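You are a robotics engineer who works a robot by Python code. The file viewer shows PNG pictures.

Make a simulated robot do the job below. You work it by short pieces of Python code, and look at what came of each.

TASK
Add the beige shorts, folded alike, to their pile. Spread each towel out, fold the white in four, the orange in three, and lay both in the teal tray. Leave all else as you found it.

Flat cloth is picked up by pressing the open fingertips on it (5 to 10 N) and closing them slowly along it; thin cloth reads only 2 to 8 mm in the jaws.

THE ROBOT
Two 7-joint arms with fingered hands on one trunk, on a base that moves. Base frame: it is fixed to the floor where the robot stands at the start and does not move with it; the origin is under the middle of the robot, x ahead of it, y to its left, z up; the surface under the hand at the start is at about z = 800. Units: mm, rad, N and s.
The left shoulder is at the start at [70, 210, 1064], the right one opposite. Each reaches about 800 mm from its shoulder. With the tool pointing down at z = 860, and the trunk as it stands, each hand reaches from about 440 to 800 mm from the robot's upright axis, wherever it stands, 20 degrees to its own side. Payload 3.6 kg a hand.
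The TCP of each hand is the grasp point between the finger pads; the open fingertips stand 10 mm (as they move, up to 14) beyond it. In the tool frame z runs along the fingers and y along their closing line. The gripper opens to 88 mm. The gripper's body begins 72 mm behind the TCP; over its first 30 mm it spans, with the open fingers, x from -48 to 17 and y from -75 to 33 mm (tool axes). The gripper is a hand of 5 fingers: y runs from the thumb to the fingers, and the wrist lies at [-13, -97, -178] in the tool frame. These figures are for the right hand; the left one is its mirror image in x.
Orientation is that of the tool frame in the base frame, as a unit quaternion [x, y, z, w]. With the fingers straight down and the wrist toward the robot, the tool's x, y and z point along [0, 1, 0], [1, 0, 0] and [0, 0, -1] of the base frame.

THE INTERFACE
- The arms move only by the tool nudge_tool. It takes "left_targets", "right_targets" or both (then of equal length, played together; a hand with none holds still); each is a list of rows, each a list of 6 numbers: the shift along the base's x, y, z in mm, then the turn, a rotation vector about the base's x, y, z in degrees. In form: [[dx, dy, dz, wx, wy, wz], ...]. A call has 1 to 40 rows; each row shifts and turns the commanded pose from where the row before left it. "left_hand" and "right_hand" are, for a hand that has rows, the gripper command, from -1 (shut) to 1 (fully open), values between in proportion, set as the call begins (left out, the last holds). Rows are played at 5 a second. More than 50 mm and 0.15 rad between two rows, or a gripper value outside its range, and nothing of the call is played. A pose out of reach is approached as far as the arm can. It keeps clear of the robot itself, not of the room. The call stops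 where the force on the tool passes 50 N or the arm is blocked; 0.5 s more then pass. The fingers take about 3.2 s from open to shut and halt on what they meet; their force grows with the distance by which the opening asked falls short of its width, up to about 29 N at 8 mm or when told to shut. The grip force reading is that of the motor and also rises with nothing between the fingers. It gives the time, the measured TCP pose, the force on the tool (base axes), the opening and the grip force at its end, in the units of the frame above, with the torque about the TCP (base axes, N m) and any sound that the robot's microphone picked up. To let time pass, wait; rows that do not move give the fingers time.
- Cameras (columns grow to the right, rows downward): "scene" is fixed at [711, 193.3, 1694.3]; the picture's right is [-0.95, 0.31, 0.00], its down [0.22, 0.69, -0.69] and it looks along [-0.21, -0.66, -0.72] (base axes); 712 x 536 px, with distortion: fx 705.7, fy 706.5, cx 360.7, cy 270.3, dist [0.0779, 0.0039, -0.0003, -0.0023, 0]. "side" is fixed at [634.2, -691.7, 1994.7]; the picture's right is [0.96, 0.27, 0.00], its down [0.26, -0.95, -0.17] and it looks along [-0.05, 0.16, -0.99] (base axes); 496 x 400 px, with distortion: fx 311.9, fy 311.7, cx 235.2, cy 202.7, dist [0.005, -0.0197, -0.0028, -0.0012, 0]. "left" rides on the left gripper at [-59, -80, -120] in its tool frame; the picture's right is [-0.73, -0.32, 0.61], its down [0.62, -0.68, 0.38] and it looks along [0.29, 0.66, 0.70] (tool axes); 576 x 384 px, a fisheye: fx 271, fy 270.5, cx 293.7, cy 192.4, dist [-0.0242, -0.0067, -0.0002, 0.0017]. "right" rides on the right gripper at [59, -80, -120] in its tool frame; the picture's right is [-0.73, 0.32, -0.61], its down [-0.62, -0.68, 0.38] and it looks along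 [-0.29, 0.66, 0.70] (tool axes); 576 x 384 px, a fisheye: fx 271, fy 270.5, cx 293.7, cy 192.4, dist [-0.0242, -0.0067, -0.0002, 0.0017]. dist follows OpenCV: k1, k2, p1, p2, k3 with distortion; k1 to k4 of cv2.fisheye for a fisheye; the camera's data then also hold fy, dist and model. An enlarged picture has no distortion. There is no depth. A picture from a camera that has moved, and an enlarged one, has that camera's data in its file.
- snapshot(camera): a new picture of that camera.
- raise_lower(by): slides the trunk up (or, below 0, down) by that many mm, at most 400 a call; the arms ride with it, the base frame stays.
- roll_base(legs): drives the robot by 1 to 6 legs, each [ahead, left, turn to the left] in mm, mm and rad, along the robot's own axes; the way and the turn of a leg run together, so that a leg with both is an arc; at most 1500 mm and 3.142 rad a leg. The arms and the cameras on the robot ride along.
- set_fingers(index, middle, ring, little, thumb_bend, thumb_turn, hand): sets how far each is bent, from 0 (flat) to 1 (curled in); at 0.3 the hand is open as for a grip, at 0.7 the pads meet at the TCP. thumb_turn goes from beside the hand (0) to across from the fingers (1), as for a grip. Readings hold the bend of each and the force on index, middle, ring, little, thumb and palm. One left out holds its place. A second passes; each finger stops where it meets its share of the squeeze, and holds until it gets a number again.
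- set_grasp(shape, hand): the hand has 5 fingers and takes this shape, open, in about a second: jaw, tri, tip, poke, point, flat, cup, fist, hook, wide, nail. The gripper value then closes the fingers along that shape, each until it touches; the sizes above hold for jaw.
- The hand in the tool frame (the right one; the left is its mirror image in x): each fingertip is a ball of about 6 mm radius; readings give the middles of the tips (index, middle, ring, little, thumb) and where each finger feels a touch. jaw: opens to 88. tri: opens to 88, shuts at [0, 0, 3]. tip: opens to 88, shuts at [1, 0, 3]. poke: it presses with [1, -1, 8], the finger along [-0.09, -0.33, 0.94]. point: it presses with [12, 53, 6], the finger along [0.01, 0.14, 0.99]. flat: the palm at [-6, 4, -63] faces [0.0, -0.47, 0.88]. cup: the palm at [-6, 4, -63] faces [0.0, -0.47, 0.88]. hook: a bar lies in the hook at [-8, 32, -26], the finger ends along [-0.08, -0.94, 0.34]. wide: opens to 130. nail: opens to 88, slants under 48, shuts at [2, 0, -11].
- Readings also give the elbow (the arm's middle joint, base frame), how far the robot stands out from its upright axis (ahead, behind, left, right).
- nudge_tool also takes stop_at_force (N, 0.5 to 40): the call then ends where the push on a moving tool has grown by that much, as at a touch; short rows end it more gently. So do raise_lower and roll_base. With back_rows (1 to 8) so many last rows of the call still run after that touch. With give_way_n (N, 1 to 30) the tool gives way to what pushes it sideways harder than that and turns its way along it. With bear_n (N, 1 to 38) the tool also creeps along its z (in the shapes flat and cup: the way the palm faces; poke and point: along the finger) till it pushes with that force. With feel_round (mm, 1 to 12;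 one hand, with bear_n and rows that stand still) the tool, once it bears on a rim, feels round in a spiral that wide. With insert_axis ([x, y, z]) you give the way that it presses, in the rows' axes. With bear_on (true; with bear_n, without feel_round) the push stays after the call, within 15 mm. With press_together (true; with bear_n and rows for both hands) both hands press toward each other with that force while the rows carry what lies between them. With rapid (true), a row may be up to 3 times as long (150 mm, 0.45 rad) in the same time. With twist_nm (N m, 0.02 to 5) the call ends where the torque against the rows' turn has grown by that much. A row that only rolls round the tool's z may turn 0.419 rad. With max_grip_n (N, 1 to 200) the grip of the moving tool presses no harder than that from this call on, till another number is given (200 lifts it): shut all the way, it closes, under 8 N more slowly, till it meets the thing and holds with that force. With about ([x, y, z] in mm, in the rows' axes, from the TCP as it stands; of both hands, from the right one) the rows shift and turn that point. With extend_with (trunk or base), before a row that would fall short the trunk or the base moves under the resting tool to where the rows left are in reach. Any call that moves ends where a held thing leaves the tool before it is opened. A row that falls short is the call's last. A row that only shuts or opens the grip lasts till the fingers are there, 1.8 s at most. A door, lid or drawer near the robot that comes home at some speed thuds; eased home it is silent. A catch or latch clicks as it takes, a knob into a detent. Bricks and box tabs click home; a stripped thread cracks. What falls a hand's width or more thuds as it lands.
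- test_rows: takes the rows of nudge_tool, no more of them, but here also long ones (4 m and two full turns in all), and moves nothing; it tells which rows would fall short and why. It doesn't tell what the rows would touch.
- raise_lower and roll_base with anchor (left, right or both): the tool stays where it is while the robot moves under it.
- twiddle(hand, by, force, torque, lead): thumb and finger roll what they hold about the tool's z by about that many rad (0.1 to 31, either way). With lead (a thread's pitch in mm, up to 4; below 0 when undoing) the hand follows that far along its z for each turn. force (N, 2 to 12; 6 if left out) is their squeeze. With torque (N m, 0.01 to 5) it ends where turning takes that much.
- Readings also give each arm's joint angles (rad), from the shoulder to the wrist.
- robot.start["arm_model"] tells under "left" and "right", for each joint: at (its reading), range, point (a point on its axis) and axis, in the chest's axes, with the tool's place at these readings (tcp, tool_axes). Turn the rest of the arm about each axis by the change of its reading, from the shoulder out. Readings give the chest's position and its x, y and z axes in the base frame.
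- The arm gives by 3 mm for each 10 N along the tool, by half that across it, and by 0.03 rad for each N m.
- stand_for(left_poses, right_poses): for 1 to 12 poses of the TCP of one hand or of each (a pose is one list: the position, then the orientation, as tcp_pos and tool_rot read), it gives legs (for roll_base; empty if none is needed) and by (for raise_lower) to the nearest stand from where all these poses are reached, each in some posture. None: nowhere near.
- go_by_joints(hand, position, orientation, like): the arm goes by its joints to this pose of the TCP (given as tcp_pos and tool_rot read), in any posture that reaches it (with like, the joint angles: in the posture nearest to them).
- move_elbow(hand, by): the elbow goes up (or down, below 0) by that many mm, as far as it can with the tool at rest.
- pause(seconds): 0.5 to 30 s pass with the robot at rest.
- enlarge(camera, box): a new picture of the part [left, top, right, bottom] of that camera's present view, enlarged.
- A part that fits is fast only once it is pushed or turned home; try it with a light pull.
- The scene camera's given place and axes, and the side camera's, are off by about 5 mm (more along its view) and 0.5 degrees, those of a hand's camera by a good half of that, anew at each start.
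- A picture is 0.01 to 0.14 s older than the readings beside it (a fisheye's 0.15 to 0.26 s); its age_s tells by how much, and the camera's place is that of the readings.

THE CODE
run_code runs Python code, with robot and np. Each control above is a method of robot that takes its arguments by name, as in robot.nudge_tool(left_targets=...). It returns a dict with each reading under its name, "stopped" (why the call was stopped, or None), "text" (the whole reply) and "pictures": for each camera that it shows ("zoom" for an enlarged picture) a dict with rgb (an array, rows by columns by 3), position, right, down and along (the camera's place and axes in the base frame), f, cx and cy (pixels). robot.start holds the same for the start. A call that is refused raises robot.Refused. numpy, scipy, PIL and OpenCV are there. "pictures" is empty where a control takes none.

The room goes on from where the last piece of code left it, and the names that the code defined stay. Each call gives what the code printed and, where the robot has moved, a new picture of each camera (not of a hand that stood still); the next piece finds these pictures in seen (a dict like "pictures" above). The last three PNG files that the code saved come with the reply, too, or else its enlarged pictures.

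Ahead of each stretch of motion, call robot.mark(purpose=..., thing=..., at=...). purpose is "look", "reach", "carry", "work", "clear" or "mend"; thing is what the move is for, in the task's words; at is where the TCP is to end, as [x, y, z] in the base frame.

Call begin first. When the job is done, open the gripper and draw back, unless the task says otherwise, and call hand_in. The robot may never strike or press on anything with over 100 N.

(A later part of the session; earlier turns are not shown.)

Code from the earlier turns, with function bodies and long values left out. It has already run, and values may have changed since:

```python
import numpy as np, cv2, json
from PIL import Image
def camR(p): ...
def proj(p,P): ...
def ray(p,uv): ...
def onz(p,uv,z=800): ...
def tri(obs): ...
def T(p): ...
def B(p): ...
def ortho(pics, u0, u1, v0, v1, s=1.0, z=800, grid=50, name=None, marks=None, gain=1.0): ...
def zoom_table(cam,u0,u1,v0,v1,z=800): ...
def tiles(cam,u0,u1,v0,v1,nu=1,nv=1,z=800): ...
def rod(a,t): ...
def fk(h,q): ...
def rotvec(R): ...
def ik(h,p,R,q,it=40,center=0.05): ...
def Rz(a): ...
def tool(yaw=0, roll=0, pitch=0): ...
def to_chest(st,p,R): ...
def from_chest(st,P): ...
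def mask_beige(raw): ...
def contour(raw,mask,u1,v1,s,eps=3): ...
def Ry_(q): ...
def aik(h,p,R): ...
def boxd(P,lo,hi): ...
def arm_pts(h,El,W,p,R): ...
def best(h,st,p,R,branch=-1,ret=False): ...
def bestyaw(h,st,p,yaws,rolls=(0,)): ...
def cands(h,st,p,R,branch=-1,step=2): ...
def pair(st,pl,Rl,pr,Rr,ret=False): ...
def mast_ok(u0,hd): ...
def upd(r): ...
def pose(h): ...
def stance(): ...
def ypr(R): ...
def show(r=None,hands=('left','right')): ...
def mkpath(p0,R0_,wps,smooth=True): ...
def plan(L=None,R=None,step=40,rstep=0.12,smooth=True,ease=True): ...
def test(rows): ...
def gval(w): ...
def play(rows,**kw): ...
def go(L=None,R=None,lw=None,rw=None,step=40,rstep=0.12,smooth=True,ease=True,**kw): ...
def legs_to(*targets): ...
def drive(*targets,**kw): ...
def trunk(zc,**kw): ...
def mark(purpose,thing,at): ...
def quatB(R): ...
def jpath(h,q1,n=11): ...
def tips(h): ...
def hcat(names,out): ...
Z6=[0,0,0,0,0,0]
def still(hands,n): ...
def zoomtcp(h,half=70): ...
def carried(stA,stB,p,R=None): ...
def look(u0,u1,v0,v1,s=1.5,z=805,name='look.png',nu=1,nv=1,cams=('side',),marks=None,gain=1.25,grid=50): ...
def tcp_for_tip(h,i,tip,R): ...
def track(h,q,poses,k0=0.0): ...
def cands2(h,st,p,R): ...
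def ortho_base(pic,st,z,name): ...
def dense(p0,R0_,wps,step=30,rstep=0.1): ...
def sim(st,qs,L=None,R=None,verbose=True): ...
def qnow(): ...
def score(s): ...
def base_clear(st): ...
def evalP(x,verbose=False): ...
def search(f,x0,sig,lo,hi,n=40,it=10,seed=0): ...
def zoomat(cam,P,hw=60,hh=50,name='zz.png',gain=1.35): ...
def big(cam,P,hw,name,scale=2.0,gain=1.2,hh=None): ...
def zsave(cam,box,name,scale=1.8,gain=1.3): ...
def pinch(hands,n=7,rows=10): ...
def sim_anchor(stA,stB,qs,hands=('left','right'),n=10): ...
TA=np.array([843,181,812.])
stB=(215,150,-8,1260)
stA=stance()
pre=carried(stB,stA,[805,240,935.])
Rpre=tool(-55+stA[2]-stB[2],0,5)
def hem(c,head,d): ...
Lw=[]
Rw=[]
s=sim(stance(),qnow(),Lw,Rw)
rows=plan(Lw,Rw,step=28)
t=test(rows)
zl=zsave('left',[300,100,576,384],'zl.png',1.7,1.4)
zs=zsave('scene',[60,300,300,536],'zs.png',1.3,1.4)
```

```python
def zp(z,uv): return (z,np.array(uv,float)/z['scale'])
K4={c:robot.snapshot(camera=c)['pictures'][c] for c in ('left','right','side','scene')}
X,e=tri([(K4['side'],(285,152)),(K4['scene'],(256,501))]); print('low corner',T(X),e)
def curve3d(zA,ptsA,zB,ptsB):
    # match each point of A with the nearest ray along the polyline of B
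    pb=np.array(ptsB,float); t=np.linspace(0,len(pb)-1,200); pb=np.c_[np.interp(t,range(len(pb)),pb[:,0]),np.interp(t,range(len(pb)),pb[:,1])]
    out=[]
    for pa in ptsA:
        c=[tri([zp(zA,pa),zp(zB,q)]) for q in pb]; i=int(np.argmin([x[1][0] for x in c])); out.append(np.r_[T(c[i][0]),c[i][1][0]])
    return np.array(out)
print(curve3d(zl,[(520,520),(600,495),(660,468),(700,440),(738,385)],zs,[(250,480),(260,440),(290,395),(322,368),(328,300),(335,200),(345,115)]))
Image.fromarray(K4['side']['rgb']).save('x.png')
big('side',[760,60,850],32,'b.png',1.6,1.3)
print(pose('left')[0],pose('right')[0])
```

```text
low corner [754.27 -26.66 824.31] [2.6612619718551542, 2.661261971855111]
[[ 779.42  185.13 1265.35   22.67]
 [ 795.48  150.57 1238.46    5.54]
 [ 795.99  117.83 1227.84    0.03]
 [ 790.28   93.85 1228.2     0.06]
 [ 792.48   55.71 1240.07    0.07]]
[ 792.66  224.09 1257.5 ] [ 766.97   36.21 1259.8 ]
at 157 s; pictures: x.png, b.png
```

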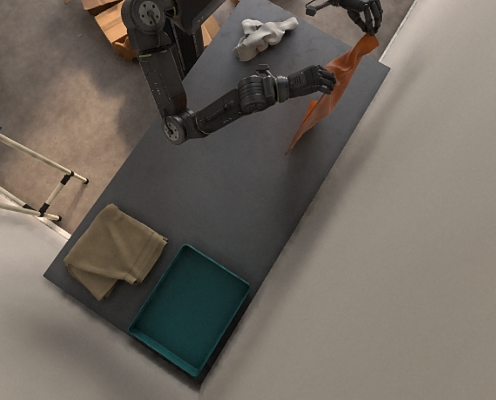

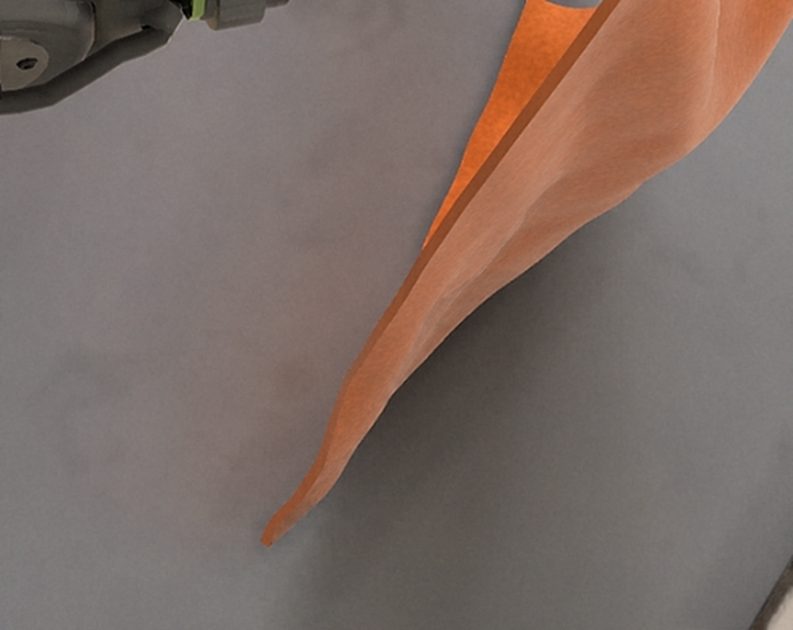

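```python
stL=(70,-250,0,1360); print(base_clear(stL))
a_,b_=hem([780,130,1262],82,212)
Lw=[(a_,tool(-12,0,58))]; Rw=[(b_,tool(42,-10,52))]
s=sim(stance(),qnow(),Lw,Rw); q={h:s[h]['q'] for h in ('left','right')}
vc=-235; D=212
def lay_wps(vc,D,pts,yl,yr):
    return [([u,vc+D/2,z],tool(*a)) for (u,z),a in zip(pts,yl)],[([u,vc-D/2,z],tool(*a)) for (u,z),a in zip(pts,yr)]
Lw2,Rw2=lay_wps(vc,D,[(825,1290),(760,1215),(590,1045),(440,890),(378,830)],[(-5,0,60),(-5,0,55),(-8,0,45),(-10,0,32),(-10,0,28)],[(40,-15,52),(40,-15,48),(40,-20,36),(40,-22,24),(40,-22,20)])
s=sim(stL,q,Lw2,Rw2)
r=go(Lw,Rw,step=10); show()
mark('carry','orange towel',[378,vc,830])
r=trunk(stL[3]); r=drive(stL[:3]); show()
zoomat('scene',[640,-200,1050],200,230,'cd.png');
```

```text
176.24076749337894
   left {'err': 0.0, 'mg': 0.17, 'j': 4, 'q4min': 2.32, 'chest': 128, 'vmin': 280, 'vmax': 529, 'zmin': 1120, 'el': [524.0, 529.0, 1123.0], 'q': [0.82, 0.81, -0.65, 2.32, -0.03, -1.19, 1.0]}
   right {'err': 0.0, 'mg': 0.51, 'j': 4, 'q4min': 1.99, 'chest': 160, 'vmin': -243, 'vmax': -109, 'zmin': 1076, 'el': [448.0, -243.0, 1100.0], 'q': [0.84, 0.53, -0.46, 1.99, 1.07, -0.8, -0.14]}
   gap 143
   left {'err': 0.0, 'mg': 0.28, 'j': 4, 'q4min': 1.4, 'chest': 133, 'vmin': -99, 'vmax': 160, 'zmin': 942, 'el': [69.0, 112.0, 1100.0], 'q': [-0.33, 0.58, -0.87, 1.75, -1.34, -0.7, 1.8]}
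   right {'err': 0.0, 'mg': 0.5, 'j': 4, 'q4min': 1.12, 'chest': 136, 'vmin': -602, 'vmax': -409, 'zmin': 959, 'el': [3.0, -525.0, 1092.0], 'q': [-0.56, 0.25, -0.39, 1.8, -0.01, -0.16, -0.44]}
   gap 135
stopped: None | t 158.0 | stance [ 215.52  149.28   -8.61 1259.6 ]
  left p [ 794.8  235.  1261.4] ypr [-12.   0.  58.] F [-0.5  0.8 -3.1] w 0.0 gf 29.1 ff [0.0, 0.0, 0.0, 0.1, 0.0, 0.0] 
      q [0.822, 0.815, -0.648, 2.342, -0.026, -1.203, 0.998] el [ 524.  530. 1125.]
  right p [ 765.6   24.9 1262.2] ypr [ 42. -10.  52.] F [-2.8  2.6  0.6] w 0.0 gf 28.6 ff [0.0, 0.0, 0.1, 0.0, 0.0, 0.0] 
      q [0.836, 0.524, -0.445, 2.011, 1.065, -0.822, -0.14] el [ 449. -242. 1097.]
stopped: None | t 163.1 | stance [  71.56 -244.07   -0.19 1360.5 ]
  left p [ 630.1  -75.5 1362.4] ypr [-3.  0. 58.] F [-0.7  2.2 -2.8] w 0.0 gf 29.0 ff [0.0, 0.0, 0.1, 0.1, 0.0, 0.1] 
      q [0.829, 0.82, -0.656, 2.344, -0.028, -1.203, 1.007] el [ 319.  179. 1227.]
  right p [ 632.6 -287.8 1362.9] ypr [ 51. -10.  52.] F [-3.1  1.9 -0.3] w 0.0 gf 29.3 ff [0.0, 0.1, 0.0, 0.0, 0.0, 0.0] 
      q [0.831, 0.518, -0.438, 2.011, 1.065, -0.831, -0.145] el [ 360. -596. 1196.]
at 163 s; pictures: scene, right, left, side, cd.png
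```

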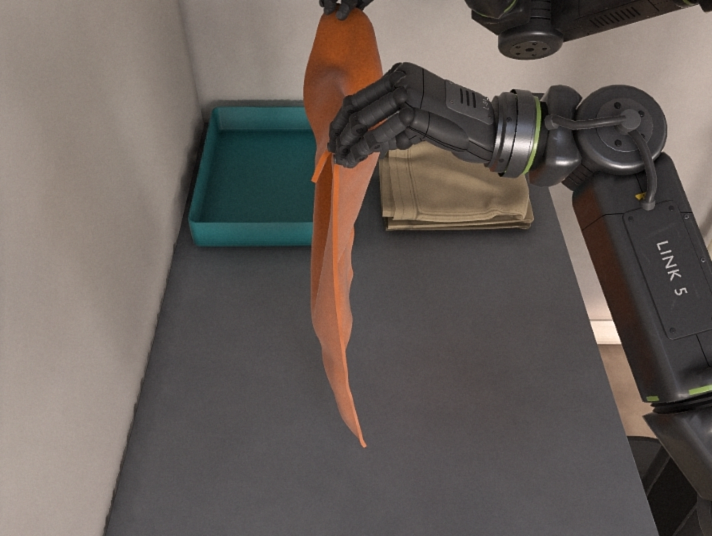

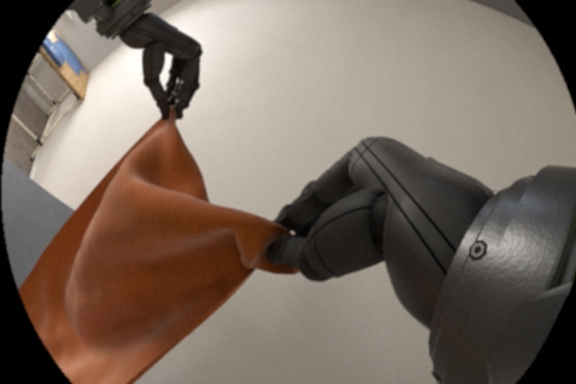

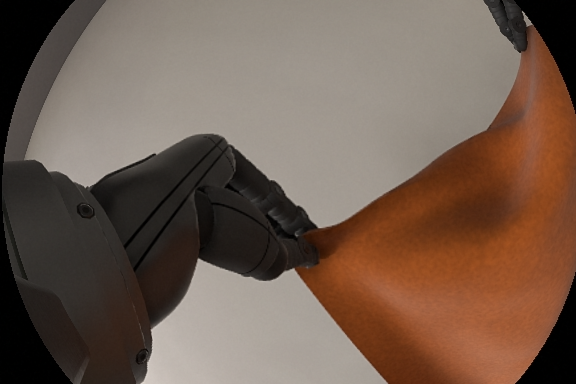

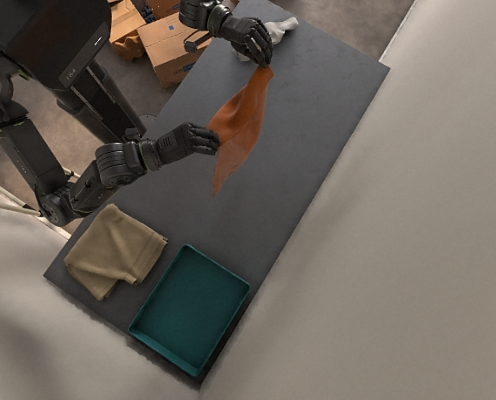

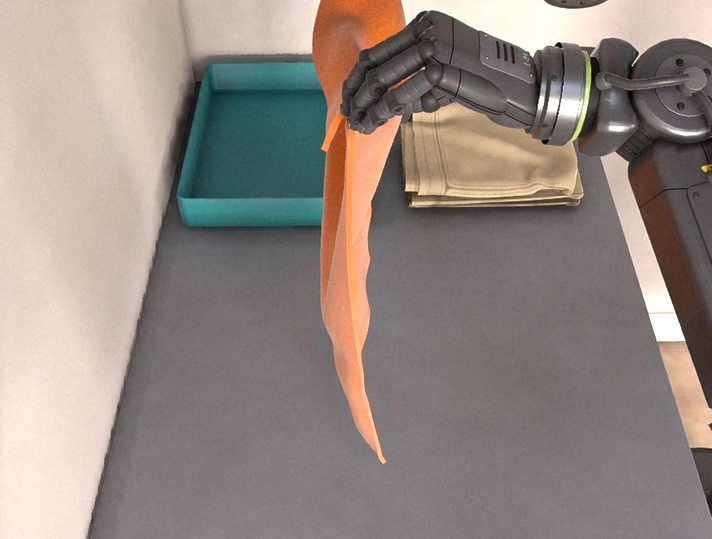

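```python
X,e=tri([(seen['left'],(487,131)),(seen['right'],(208,203))]); K=T(X); print('kink',K,e)
pl,pr=pose('left')[0],pose('right')[0]; print(np.linalg.norm(K-pl),np.linalg.norm(K-pr),np.linalg.norm(pl-pr))
L_=dict(seen['left'],scale=1.0); R_=dict(seen['right'],scale=1.0)
c=curve3d(L_,[(345,222),(380,198),(420,170),(455,147),(487,131),(503,103),(515,78)],R_,[(177,125),(185,145),(195,165),(204,185),(208,203),(230,207),(255,215),(275,222)]); print(c)
cc=np.vstack([pl,c[:,:3],pr]); print(np.linalg.norm(np.diff(cc,axis=0),axis=1).sum())
X,e=tri([(seen['side'],(215,196)),(seen['scene'],(352,277))]); print('low right',T(X),e)
for z in (880,900,920): print(z,T(onz(seen['scene'],(365,446),z)),T(onz(seen['side'],(215,196),z)))
big('side',[630,-200,1100],60,'b.png',1.6,1.3);
```

```text
kink [ 645.89 -209.07 1338.43] [2.403349147043721, 2.4033491470438]
136.5934319117716 83.50046015699365 212.2836545756644
[[ 901.52  -60.14 1351.85    0.1 ]
 [ 620.54 -126.35 1354.93    0.  ]
 [ 617.74 -150.83 1352.84    0.04]
 [ 622.27 -174.89 1349.29    0.01]
 [ 651.18 -211.47 1340.26    0.  ]
 [ 611.05 -210.92 1348.76    0.01]
 [ 588.07 -211.66 1354.17    0.01]]
810.9585640769203
low right [ 632.73 -333.74  917.22] [5.754464924726278, 5.754464924726434]
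880 [610.69 -71.87 880.  ] [ 632.5 -328.2  880. ]
900 [610.93 -60.36 900.  ] [ 635.72 -330.75  900.  ]
920 [611.18 -48.84 920.  ] [ 638.94 -333.31  920.  ]
at 165 s; pictures: b.png
```

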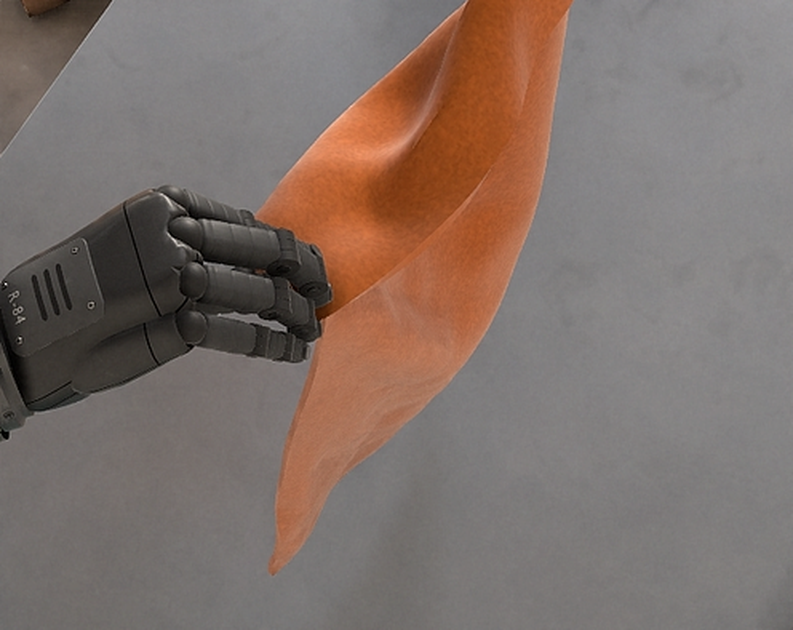

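```python
vc=-215; D=226
Lw2,Rw2=lay_wps(vc,D,[(770,1330),(838,1290),(775,1235),(600,1062),(445,900),(385,842)],[(-4,0,60),(-5,0,60),(-5,0,56),(-8,0,45),(-10,0,32),(-10,0,28)],[(48,-12,52),(44,-15,52),(42,-15,48),(42,-20,36),(42,-22,24),(42,-22,20)])
s=sim(stance(),qnow(),Lw2,Rw2); rows=plan(Lw2,Rw2,step=27); t=test(rows)
if 'fall short' not in t:
    r=play(rows); show()
    look(280,900,-420,-10,1.4,cams=('side','scene'),nu=2);
```

```text
left {'err': 0.0, 'mg': 0.24, 'j': 4, 'q4min': 1.35, 'chest': 136, 'vmin': -75, 'vmax': 171, 'zmin': 954, 'el': [64.0, 130.0, 1110.0], 'q': [-0.38, 0.63, -0.79, 1.81, -1.32, -0.65, 1.78]}
   right {'err': 0.0, 'mg': 0.49, 'j': 4, 'q4min': 0.95, 'chest': 133, 'vmin': -595, 'vmax': -401, 'zmin': 971, 'el': [11.0, -528.0, 1091.0], 'q': [-0.53, 0.29, -0.42, 1.84, 0.01, -0.21, -0.44]}
   gap 154
36 rows: every row is in reach
stopped: None | t 174.0 | stance [  71.59 -244.16   -0.19 1360.  ]
  left p [ 385.1 -101.1  841.8] ypr [-10.  -0.  28.] F [-0.6 -0.7 -0.6] w 0.0 gf 29.0 ff [0.0, 0.0, 0.0, 0.0, 0.1, 0.1] 
      q [-0.349, 0.654, -0.833, 1.812, -1.299, -0.679, 1.798] el [  71.  135. 1112.]
  right p [ 385.  -326.8  841.7] ypr [ 42. -22.  20.] F [-0.8  3.2 -0.1] w 0.0 gf 28.7 ff [0.1, 0.0, 0.0, 0.0, 0.0, 0.0] 
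      q [-0.538, 0.274, -0.415, 1.845, 0.042, -0.204, -0.487] el [  11. -526. 1090.]
at 174 s; pictures: scene, right, left, side, look.png
```

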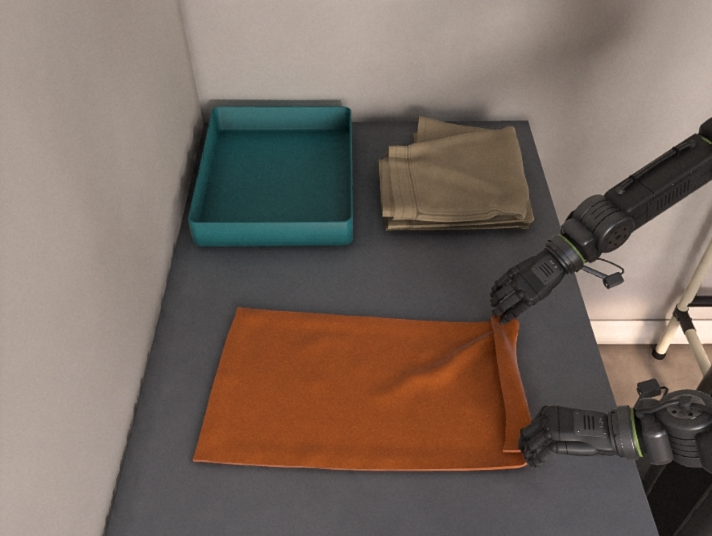

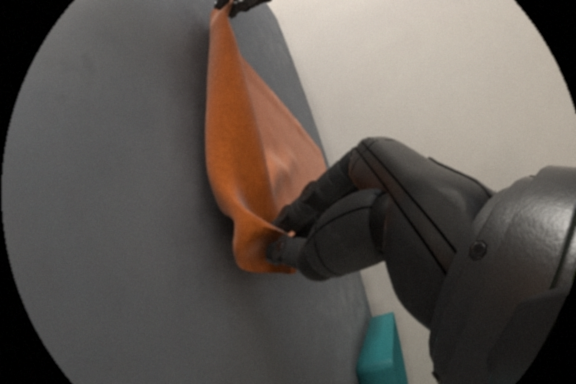

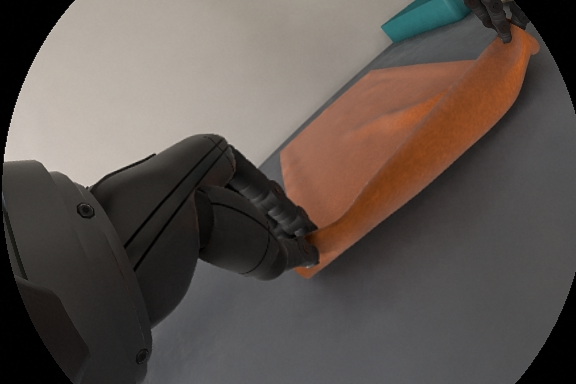

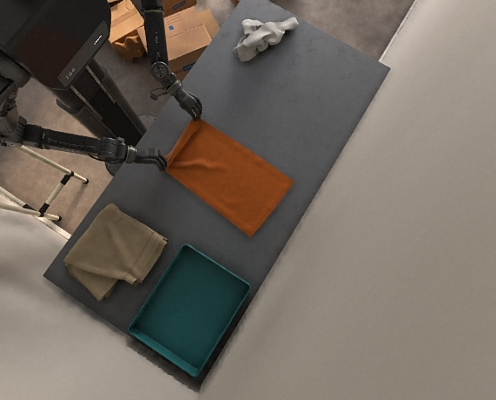

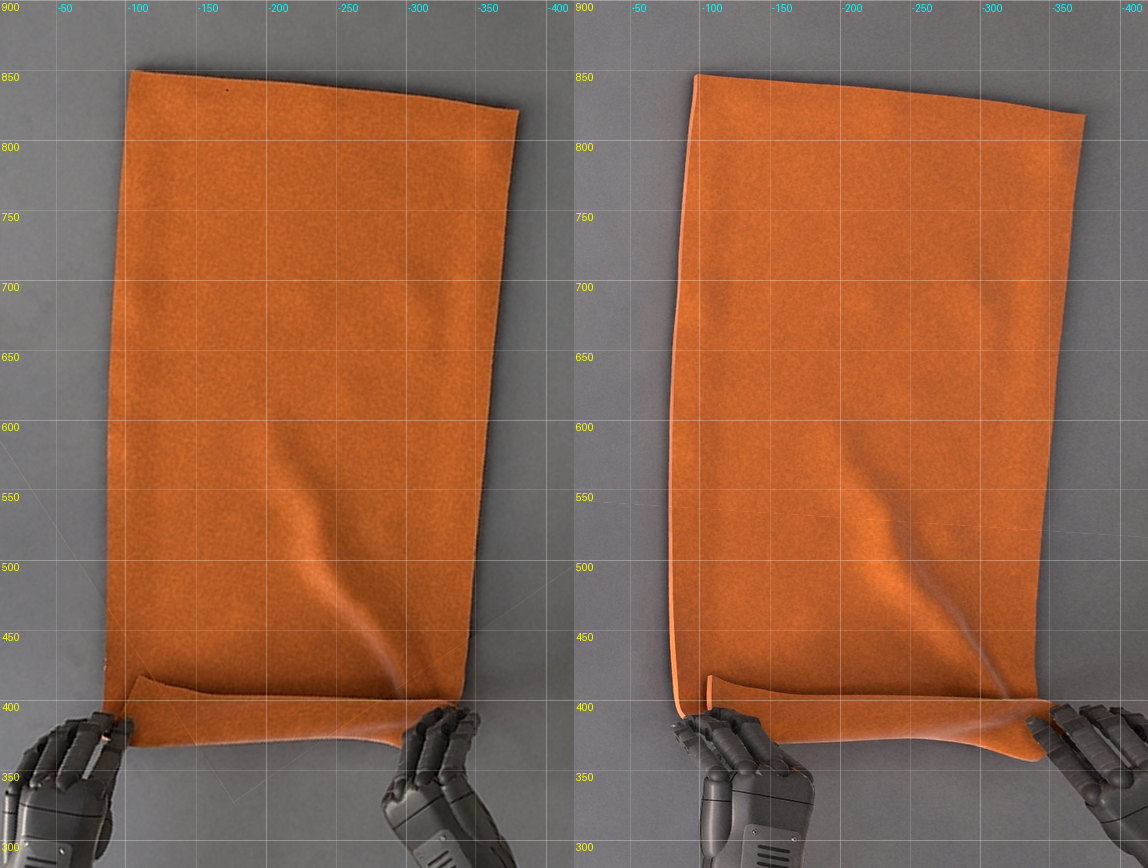

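```python
Lw=[([368,-98,826],tool(-10,0,20))]; Rw=[([364,-342,826],tool(36,-12,14))]
r=go(Lw,Rw,step=8); show()
mark('clear','orange towel',[365,-220,830])
Lw=[([366,-98,826],tool(-8,0,6))]; Rw=[([362,-342,826],tool(26,-4,4))]
rows=plan(Lw,Rw,step=3,rstep=0.032,ease=False); t=test(rows)
r=play(rows,left_hand=gval(70),right_hand=gval(70)); show()
look(280,620,-420,-10,1.5,cams=('side','scene'),marks=tips('left')+tips('right')); zoomat('scene',[400,-220,810],110,110,'cd.png');
```

```text
stopped: None | t 175.6 | stance [  71.59 -244.16   -0.19 1360.5 ]
  left p [ 367.5 -100.6  826.4] ypr [-10.  -0.  20.] F [-0.2 -8.5  0.4] w 0.0 gf 28.9 ff [0.1, 0.0, 0.1, 0.1, 0.0, 0.0] 
      q [-0.346, 0.667, -0.845, 1.838, -1.063, -0.677, 1.613] el [  72.  139. 1115.]
  right p [ 363.7 -339.7  826.6] ypr [ 36. -12.  14.] F [-0.1  9.7  1.8] w 0.0 gf 28.9 ff [0.0, 0.0, 0.1, 0.0, 0.1, 0.1] 
      q [-0.586, 0.215, -0.335, 1.871, 0.134, -0.349, -0.44] el [  -4. -511. 1094.]
10 rows: every row is in reach
stopped: None | t 179.3 | stance [  71.59 -244.16   -0.19 1360.4 ]
  left p [366.2 -94.9 825.7] ypr [-8.  1.  6.] F [-0.3 -0.6 -0.5] w 71.2 gf 0.1 ff [0.1, 0.0, 0.0, 0.0, 0.0, 0.0] 
      q [-0.222, 0.717, -0.909, 1.939, -0.529, -0.85, 1.26] el [ 104.  151. 1116.]
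  right p [ 362.9 -345.2  824.8] ypr [26. -5.  4.] F [-1.   2.   0.3] w 71.2 gf 0.1 ff [0.1, 0.1, 0.1, 0.0, 0.0, 0.0] 
      q [-0.55, 0.152, -0.321, 1.925, -0.038, -0.644, -0.126] el [   4. -492. 1086.]
at 179 s; pictures: scene, right, left, side, look.png, cd.png
```

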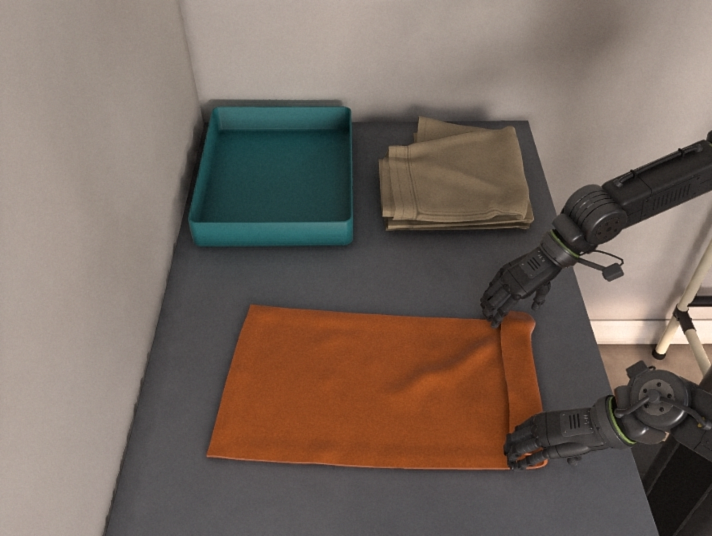

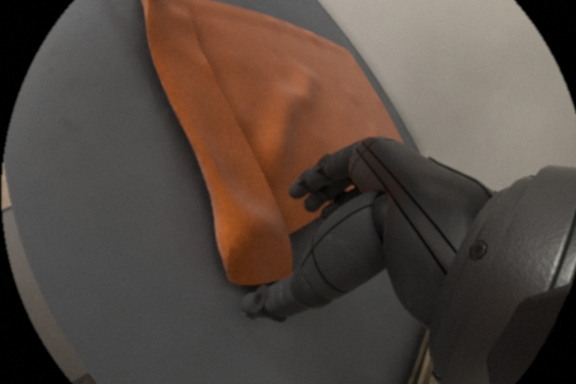

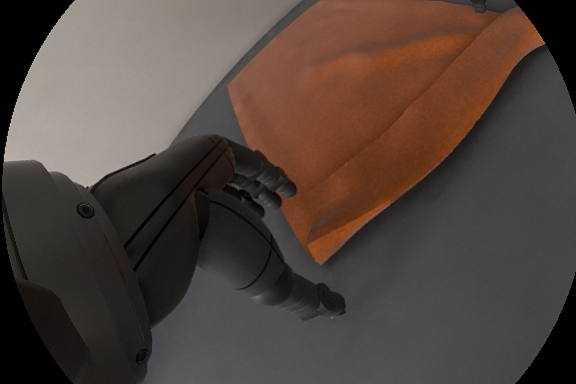

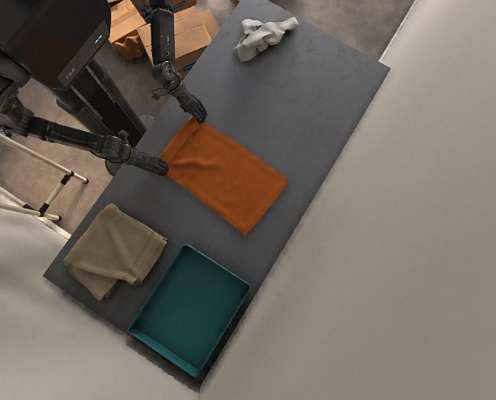

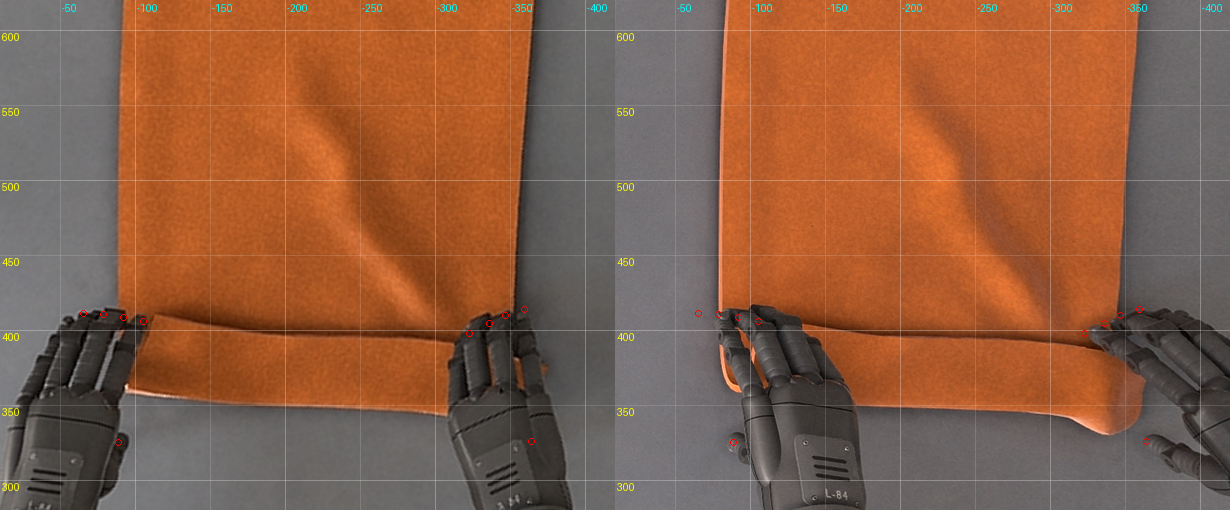

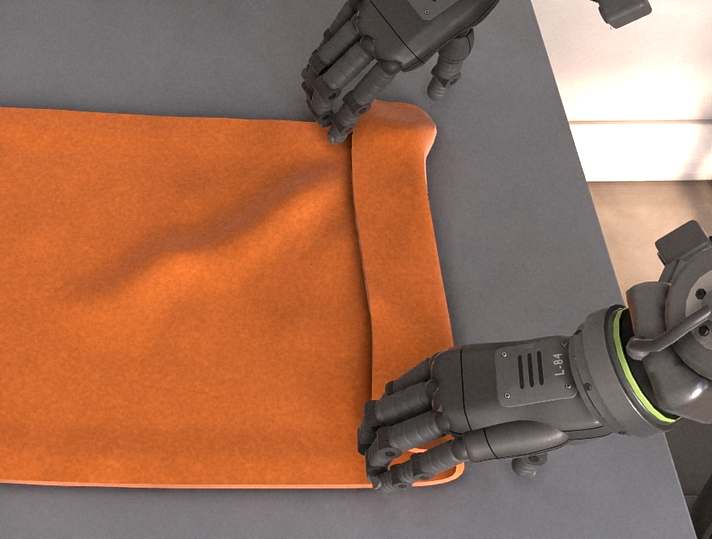

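```python
RL=tool(-8,0,-8); RR=tool(14,0,-8)
pL=tcp_for_tip('left',1,[424,-120,812.5],RL); pR=tcp_for_tip('right',1,[410,-328,812.5],RR); print(pL,pR)
Lw=[(pL+[0,5,14],RL),(pL,RL)]; Rw=[(pR+[0,-3,14],RR),(pR,RR)]
Lw2=[(pL+[-78,0,0],tool(-8,0,-8)),(pL+[-100,0,10],tool(-8,0,-8))]; Rw2=[(pR+[-76,0,0],RR),(pR+[-98,0,10],RR)]
s=sim(stance(),qnow(),Lw+Lw2,Rw+Rw2); t=test(plan(Lw+Lw2,Rw+Rw2,step=15))
if 'fall short' not in t:
    mark('work','orange towel',Lw2[-1][0])
    r=go(Lw,Rw,step=12); r=go(Lw2,Rw2,step=13); show()
    look(240,620,-420,-10,1.5,cams=('side','scene'),marks=tips('left')+tips('right')); zoomat('scene',[400,-220,810],110,110,'cd.png');
```

```text
[ 383.   -122.82  820.98] [ 368.6  -327.6   821.26]
   left {'err': 0.0, 'mg': 0.32, 'j': 6, 'q4min': 1.9, 'chest': 153, 'vmin': -100, 'vmax': 151, 'zmin': 997, 'el': [91.0, 148.0, 1115.0], 'q': [-0.27, 0.71, -1.0, 2.08, -0.35, -1.09, 1.15]}
   right {'err': 0.0, 'mg': 0.36, 'j': 2, 'q4min': 1.89, 'chest': 78, 'vmin': -482, 'vmax': -357, 'zmin': 1001, 'el': [-55.0, -445.0, 1122.0], 'q': [-0.77, 0.01, -0.33, 2.05, -0.27, -0.81, 0.08]}
   gap 64
12 rows: every row is in reach
stopped: None | t 183.6 | stance [  71.59 -244.16   -0.19 1360.1 ]
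  left p [ 282.9 -122.9  830.8] ypr [-8. -0. -8.] F [-0.3  0.6 -0.7] w 71.5 gf 0.0 ff [0.0, 0.0, 0.1, 0.1, 0.0, 0.0] 
      q [-0.265, 0.709, -1.0, 2.077, -0.346, -1.084, 1.141] el [  90.  147. 1116.]
  right p [ 269.4 -327.4  831.9] ypr [14.  0. -8.] F [ 0.7 -0.7 -0.6] w 71.2 gf 0.1 ff [0.0, 0.1, 0.0, 0.0, 0.1, 0.0] 
      q [-0.681, 0.229, -0.506, 2.059, -0.351, -0.887, 0.408] el [ -30. -510. 1110.]
at 184 s; pictures: scene, right, left, side, look.png, cd.png
```

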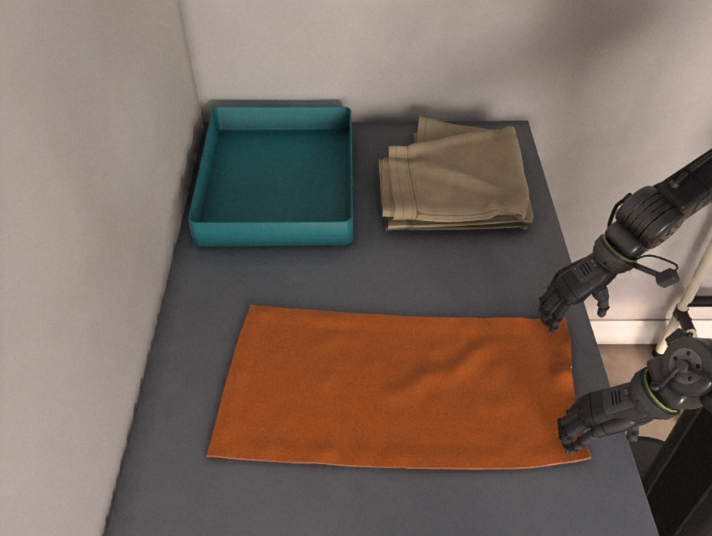

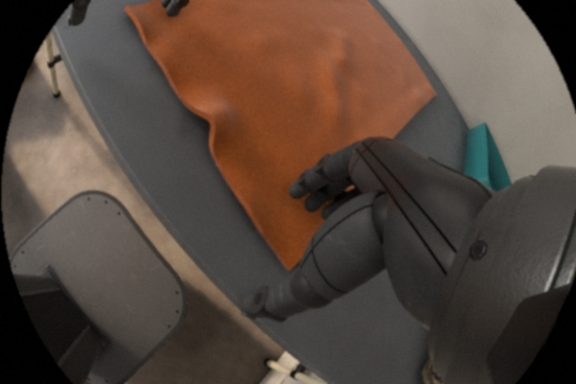

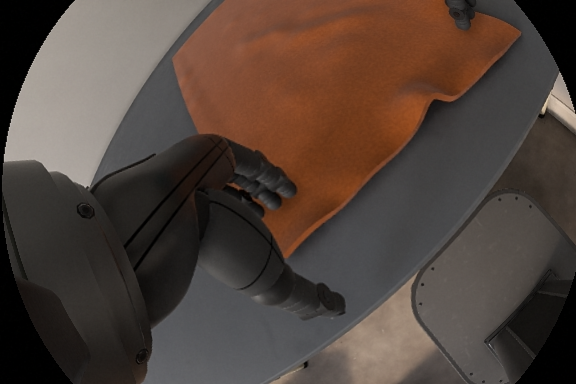

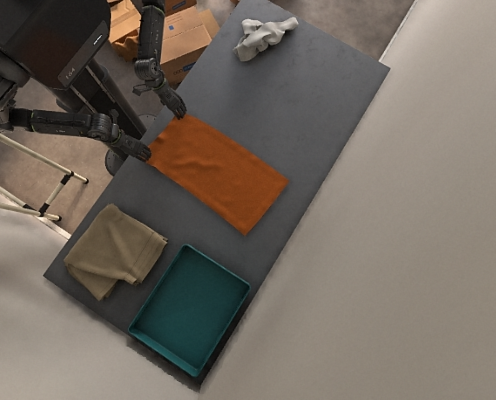

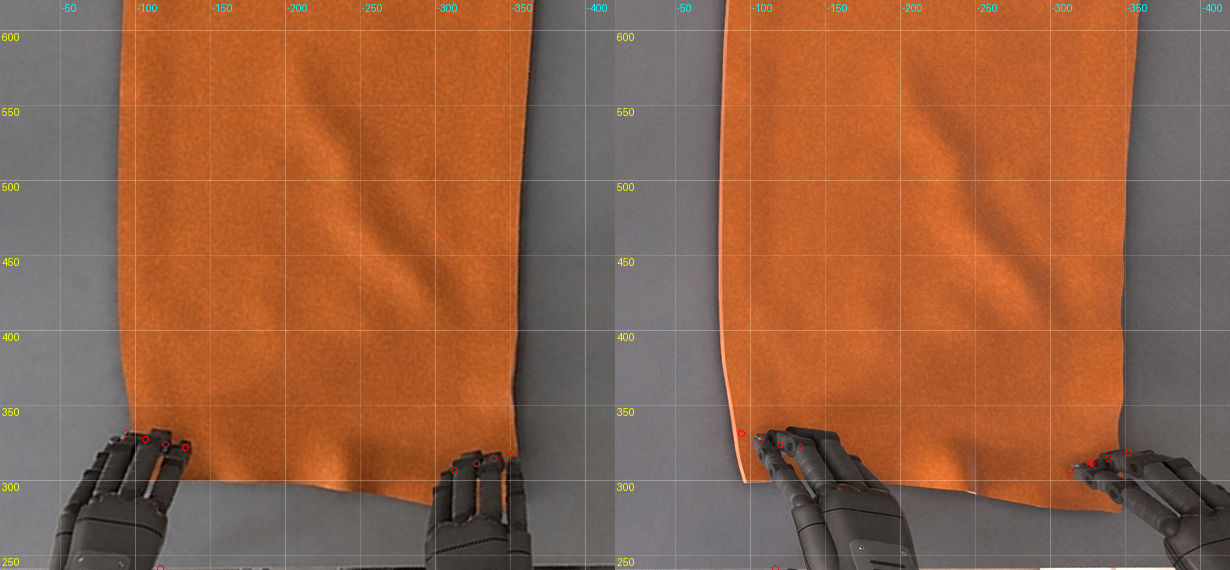

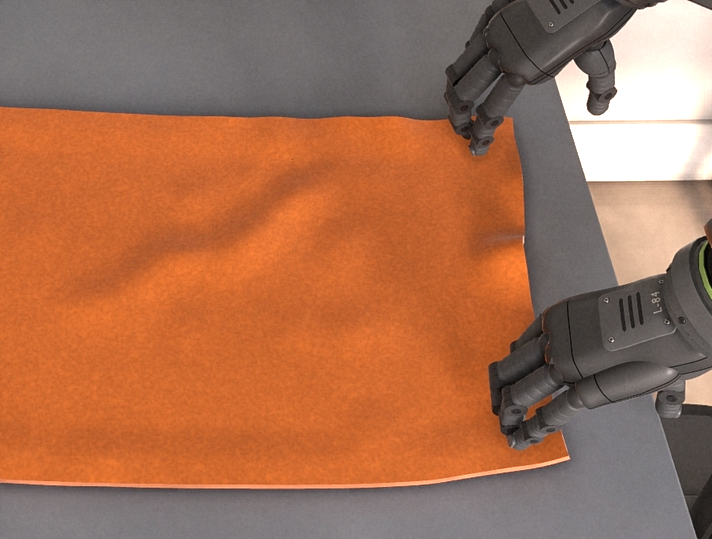

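```python
pL,RL=pose('left'); pR,RR=pose('right')
mark('work','orange towel',pL+[0,14,-14])
r=go(L=[(pL+[-2,-6,-11],None)],R=[(pR+[0,4,-12],None)],step=8)
rows={'left_targets':[Z6]*3+[list(B([0,3.2,0]))+[0,0,0]]*5,'right_targets':[Z6]*3+[list(B([0,-2.2,0]))+[0,0,0]]*5}
r=play(rows,bear_n=2.5); show()
mark('clear','orange towel',pL+[60,20,90])
r=go(L=[(pose('left')[0]+[5,0,30],None),([400,-80,930],tool(-8,0,8))],R=[(pose('right')[0]+[5,0,30],None),([400,-370,930],tool(8,0,8))],step=28); show()
raw=look(240,880,-430,-20,1.4,cams=('side','scene'),nu=2);
def mask_orange(raw):
    r=raw.astype(int); return (r[...,0]-r[...,2])>55
print(contour(raw[0],mask_orange(raw[0]),880,-20,1.4,4))
```

```text
stopped: None | t 187.5 | stance [  71.59 -244.16   -0.19 1360.1 ]
  left p [ 279.7 -113.3  818.5] ypr [-8. -0. -8.] F [-0.6 -2.5  2.1] w 71.0 gf 0.1 ff [0.0, 0.0, 0.1, 0.1, 0.0, 0.1] 
      q [-0.281, 0.724, -0.991, 2.037, -0.365, -1.021, 1.168] el [  87.  151. 1120.]
  right p [ 269.8 -334.3  818.1] ypr [14. -0. -8.] F [1.1 1.9 2.8] w 70.8 gf 0.0 ff [0.1, 0.1, 0.0, 0.1, 0.0, 0.0] 
      q [-0.672, 0.239, -0.492, 2.011, -0.346, -0.836, 0.417] el [ -28. -514. 1109.]
stopped: None | t 190.5 | stance [  71.59 -244.16   -0.19 1360.4 ]
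  left p [400.1 -80.4 928.7] ypr [-8.  0.  8.] F [-0.2  0.2 -0.6] w 71.8 gf 0.0 ff [0.0, 0.0, 0.1, 0.1, 0.0, 0.0] 
      q [-0.159, 0.88, -0.826, 2.274, -0.284, -1.038, 1.127] el [ 126.  188. 1148.]
  right p [ 400.1 -369.7  928.8] ypr [ 8. -0.  8.] F [-1.1  0.8  0. ] w 70.5 gf 0.0 ff [0.1, 0.1, 0.1, 0.1, 0.0, 0.0] 
      q [-0.51, 0.264, -0.363, 2.257, -0.227, -0.951, 0.382] el [  19. -524. 1086.]
(array([[ 832.14, -111.43],
       [ 621.43,  -92.14],
       [ 300.  ,  -84.29],
       [ 285.  , -335.  ],
       [ 324.29, -330.71],
       [ 385.  , -335.  ],
       [ 407.14, -344.29],
       [ 409.29, -355.71],
       [ 611.43, -364.29],
       [ 800.  , -385.  ],
       [ 815.  , -292.86]]), 140602.04081632654)
at 191 s; pictures: scene, right, left, side, look.png
```

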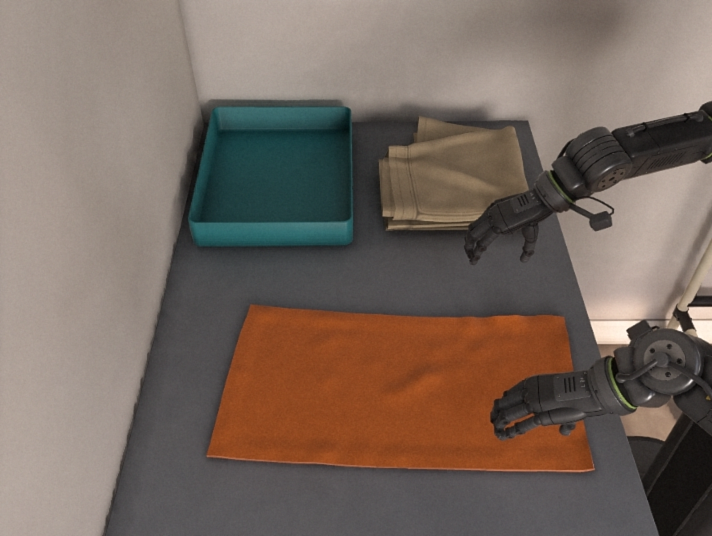

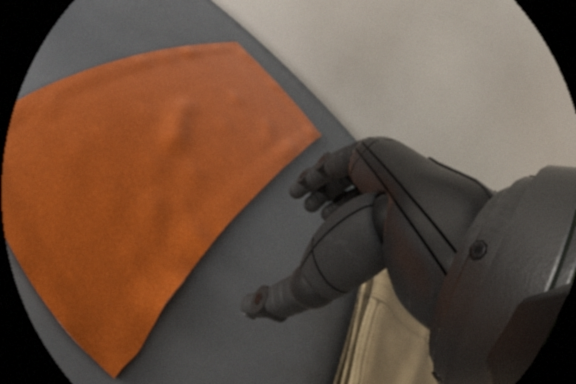

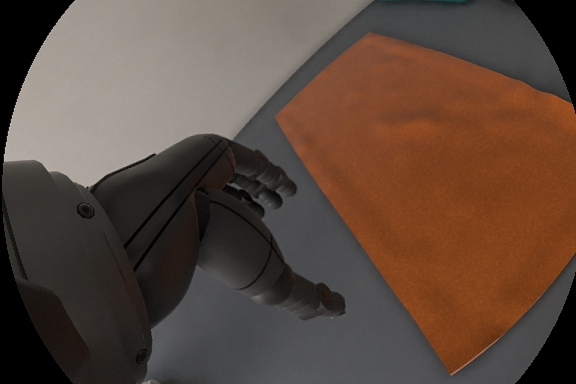

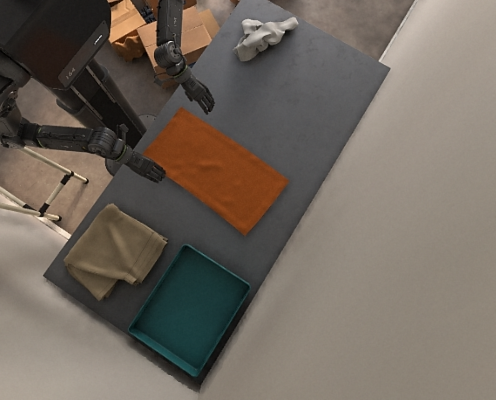

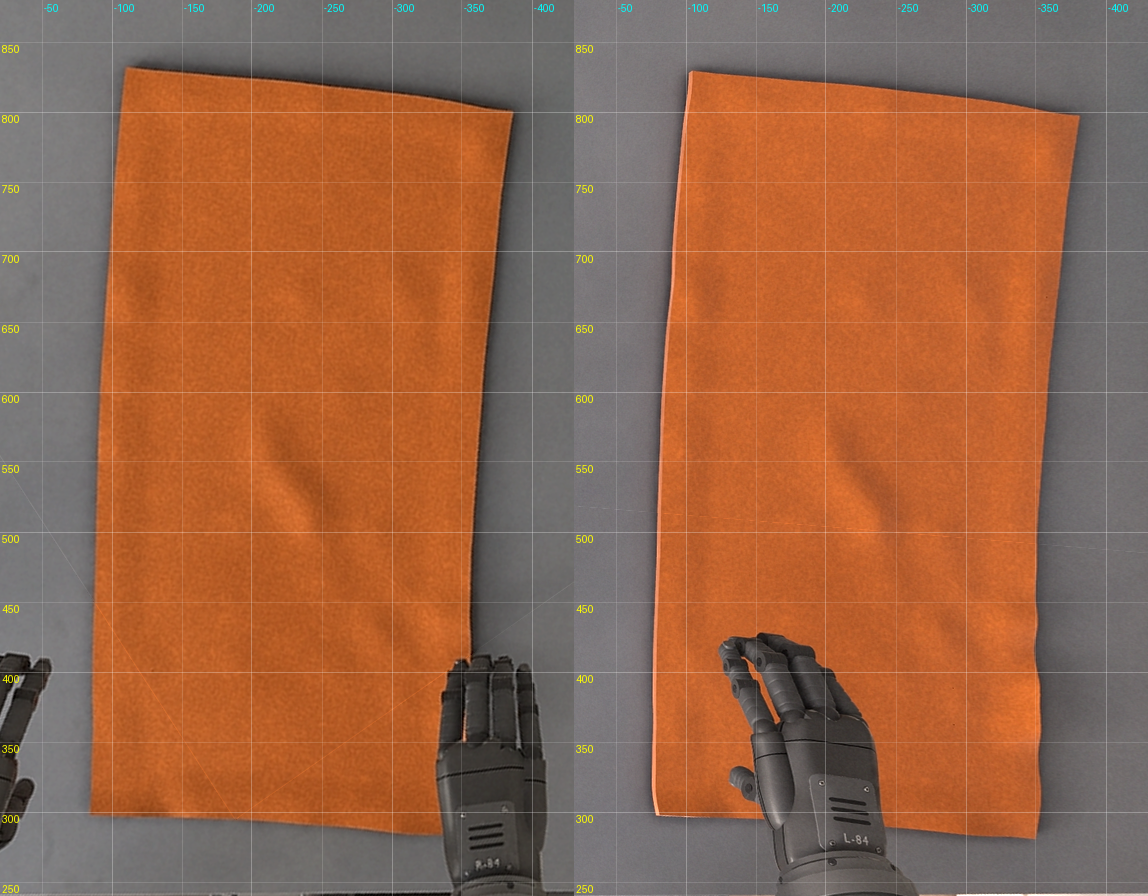

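```python
stW=(118,125,22); print(base_clear(stW),[round(base_clear(tuple(np.array(stance()[:3])*(1-s)+np.array(stW)*s))) for s in (.5,.7,.9)])
mark('reach','white towel',[440,301,830])
r=drive(stW); show()
zl=zsave('left',[300,120,576,384],'zl.png',1.7,1.1); zr=zsave('right',[0,20,260,280],'zr.png',1.7,1.1)
```

```text
48.631817389468324 [130, 91, 63]
stopped: None | t 193.4 | stance [ 115.41  125.98   22.27 1360.4 ]
  left p [356.8 402.7 928.3] ypr [14.  0.  8.] F [-0.7  0.2 -1. ] w 71.8 gf 0.1 ff [0.1, 0.0, 0.1, 0.1, 0.1, 0.0] 
      q [-0.159, 0.881, -0.826, 2.274, -0.283, -1.037, 1.127] el [   2.  549. 1148.]
  right p [465.6 134.1 929.1] ypr [30. -0.  8.] F [-1.4  0.7  0.6] w 70.5 gf 0.1 ff [0.0, 0.1, 0.1, 0.0, 0.0, 0.0] 
      q [-0.508, 0.265, -0.363, 2.258, -0.227, -0.953, 0.382] el [ 170. -153. 1086.]
at 193 s; pictures: scene, right, left, side, zl.png, zr.png
```

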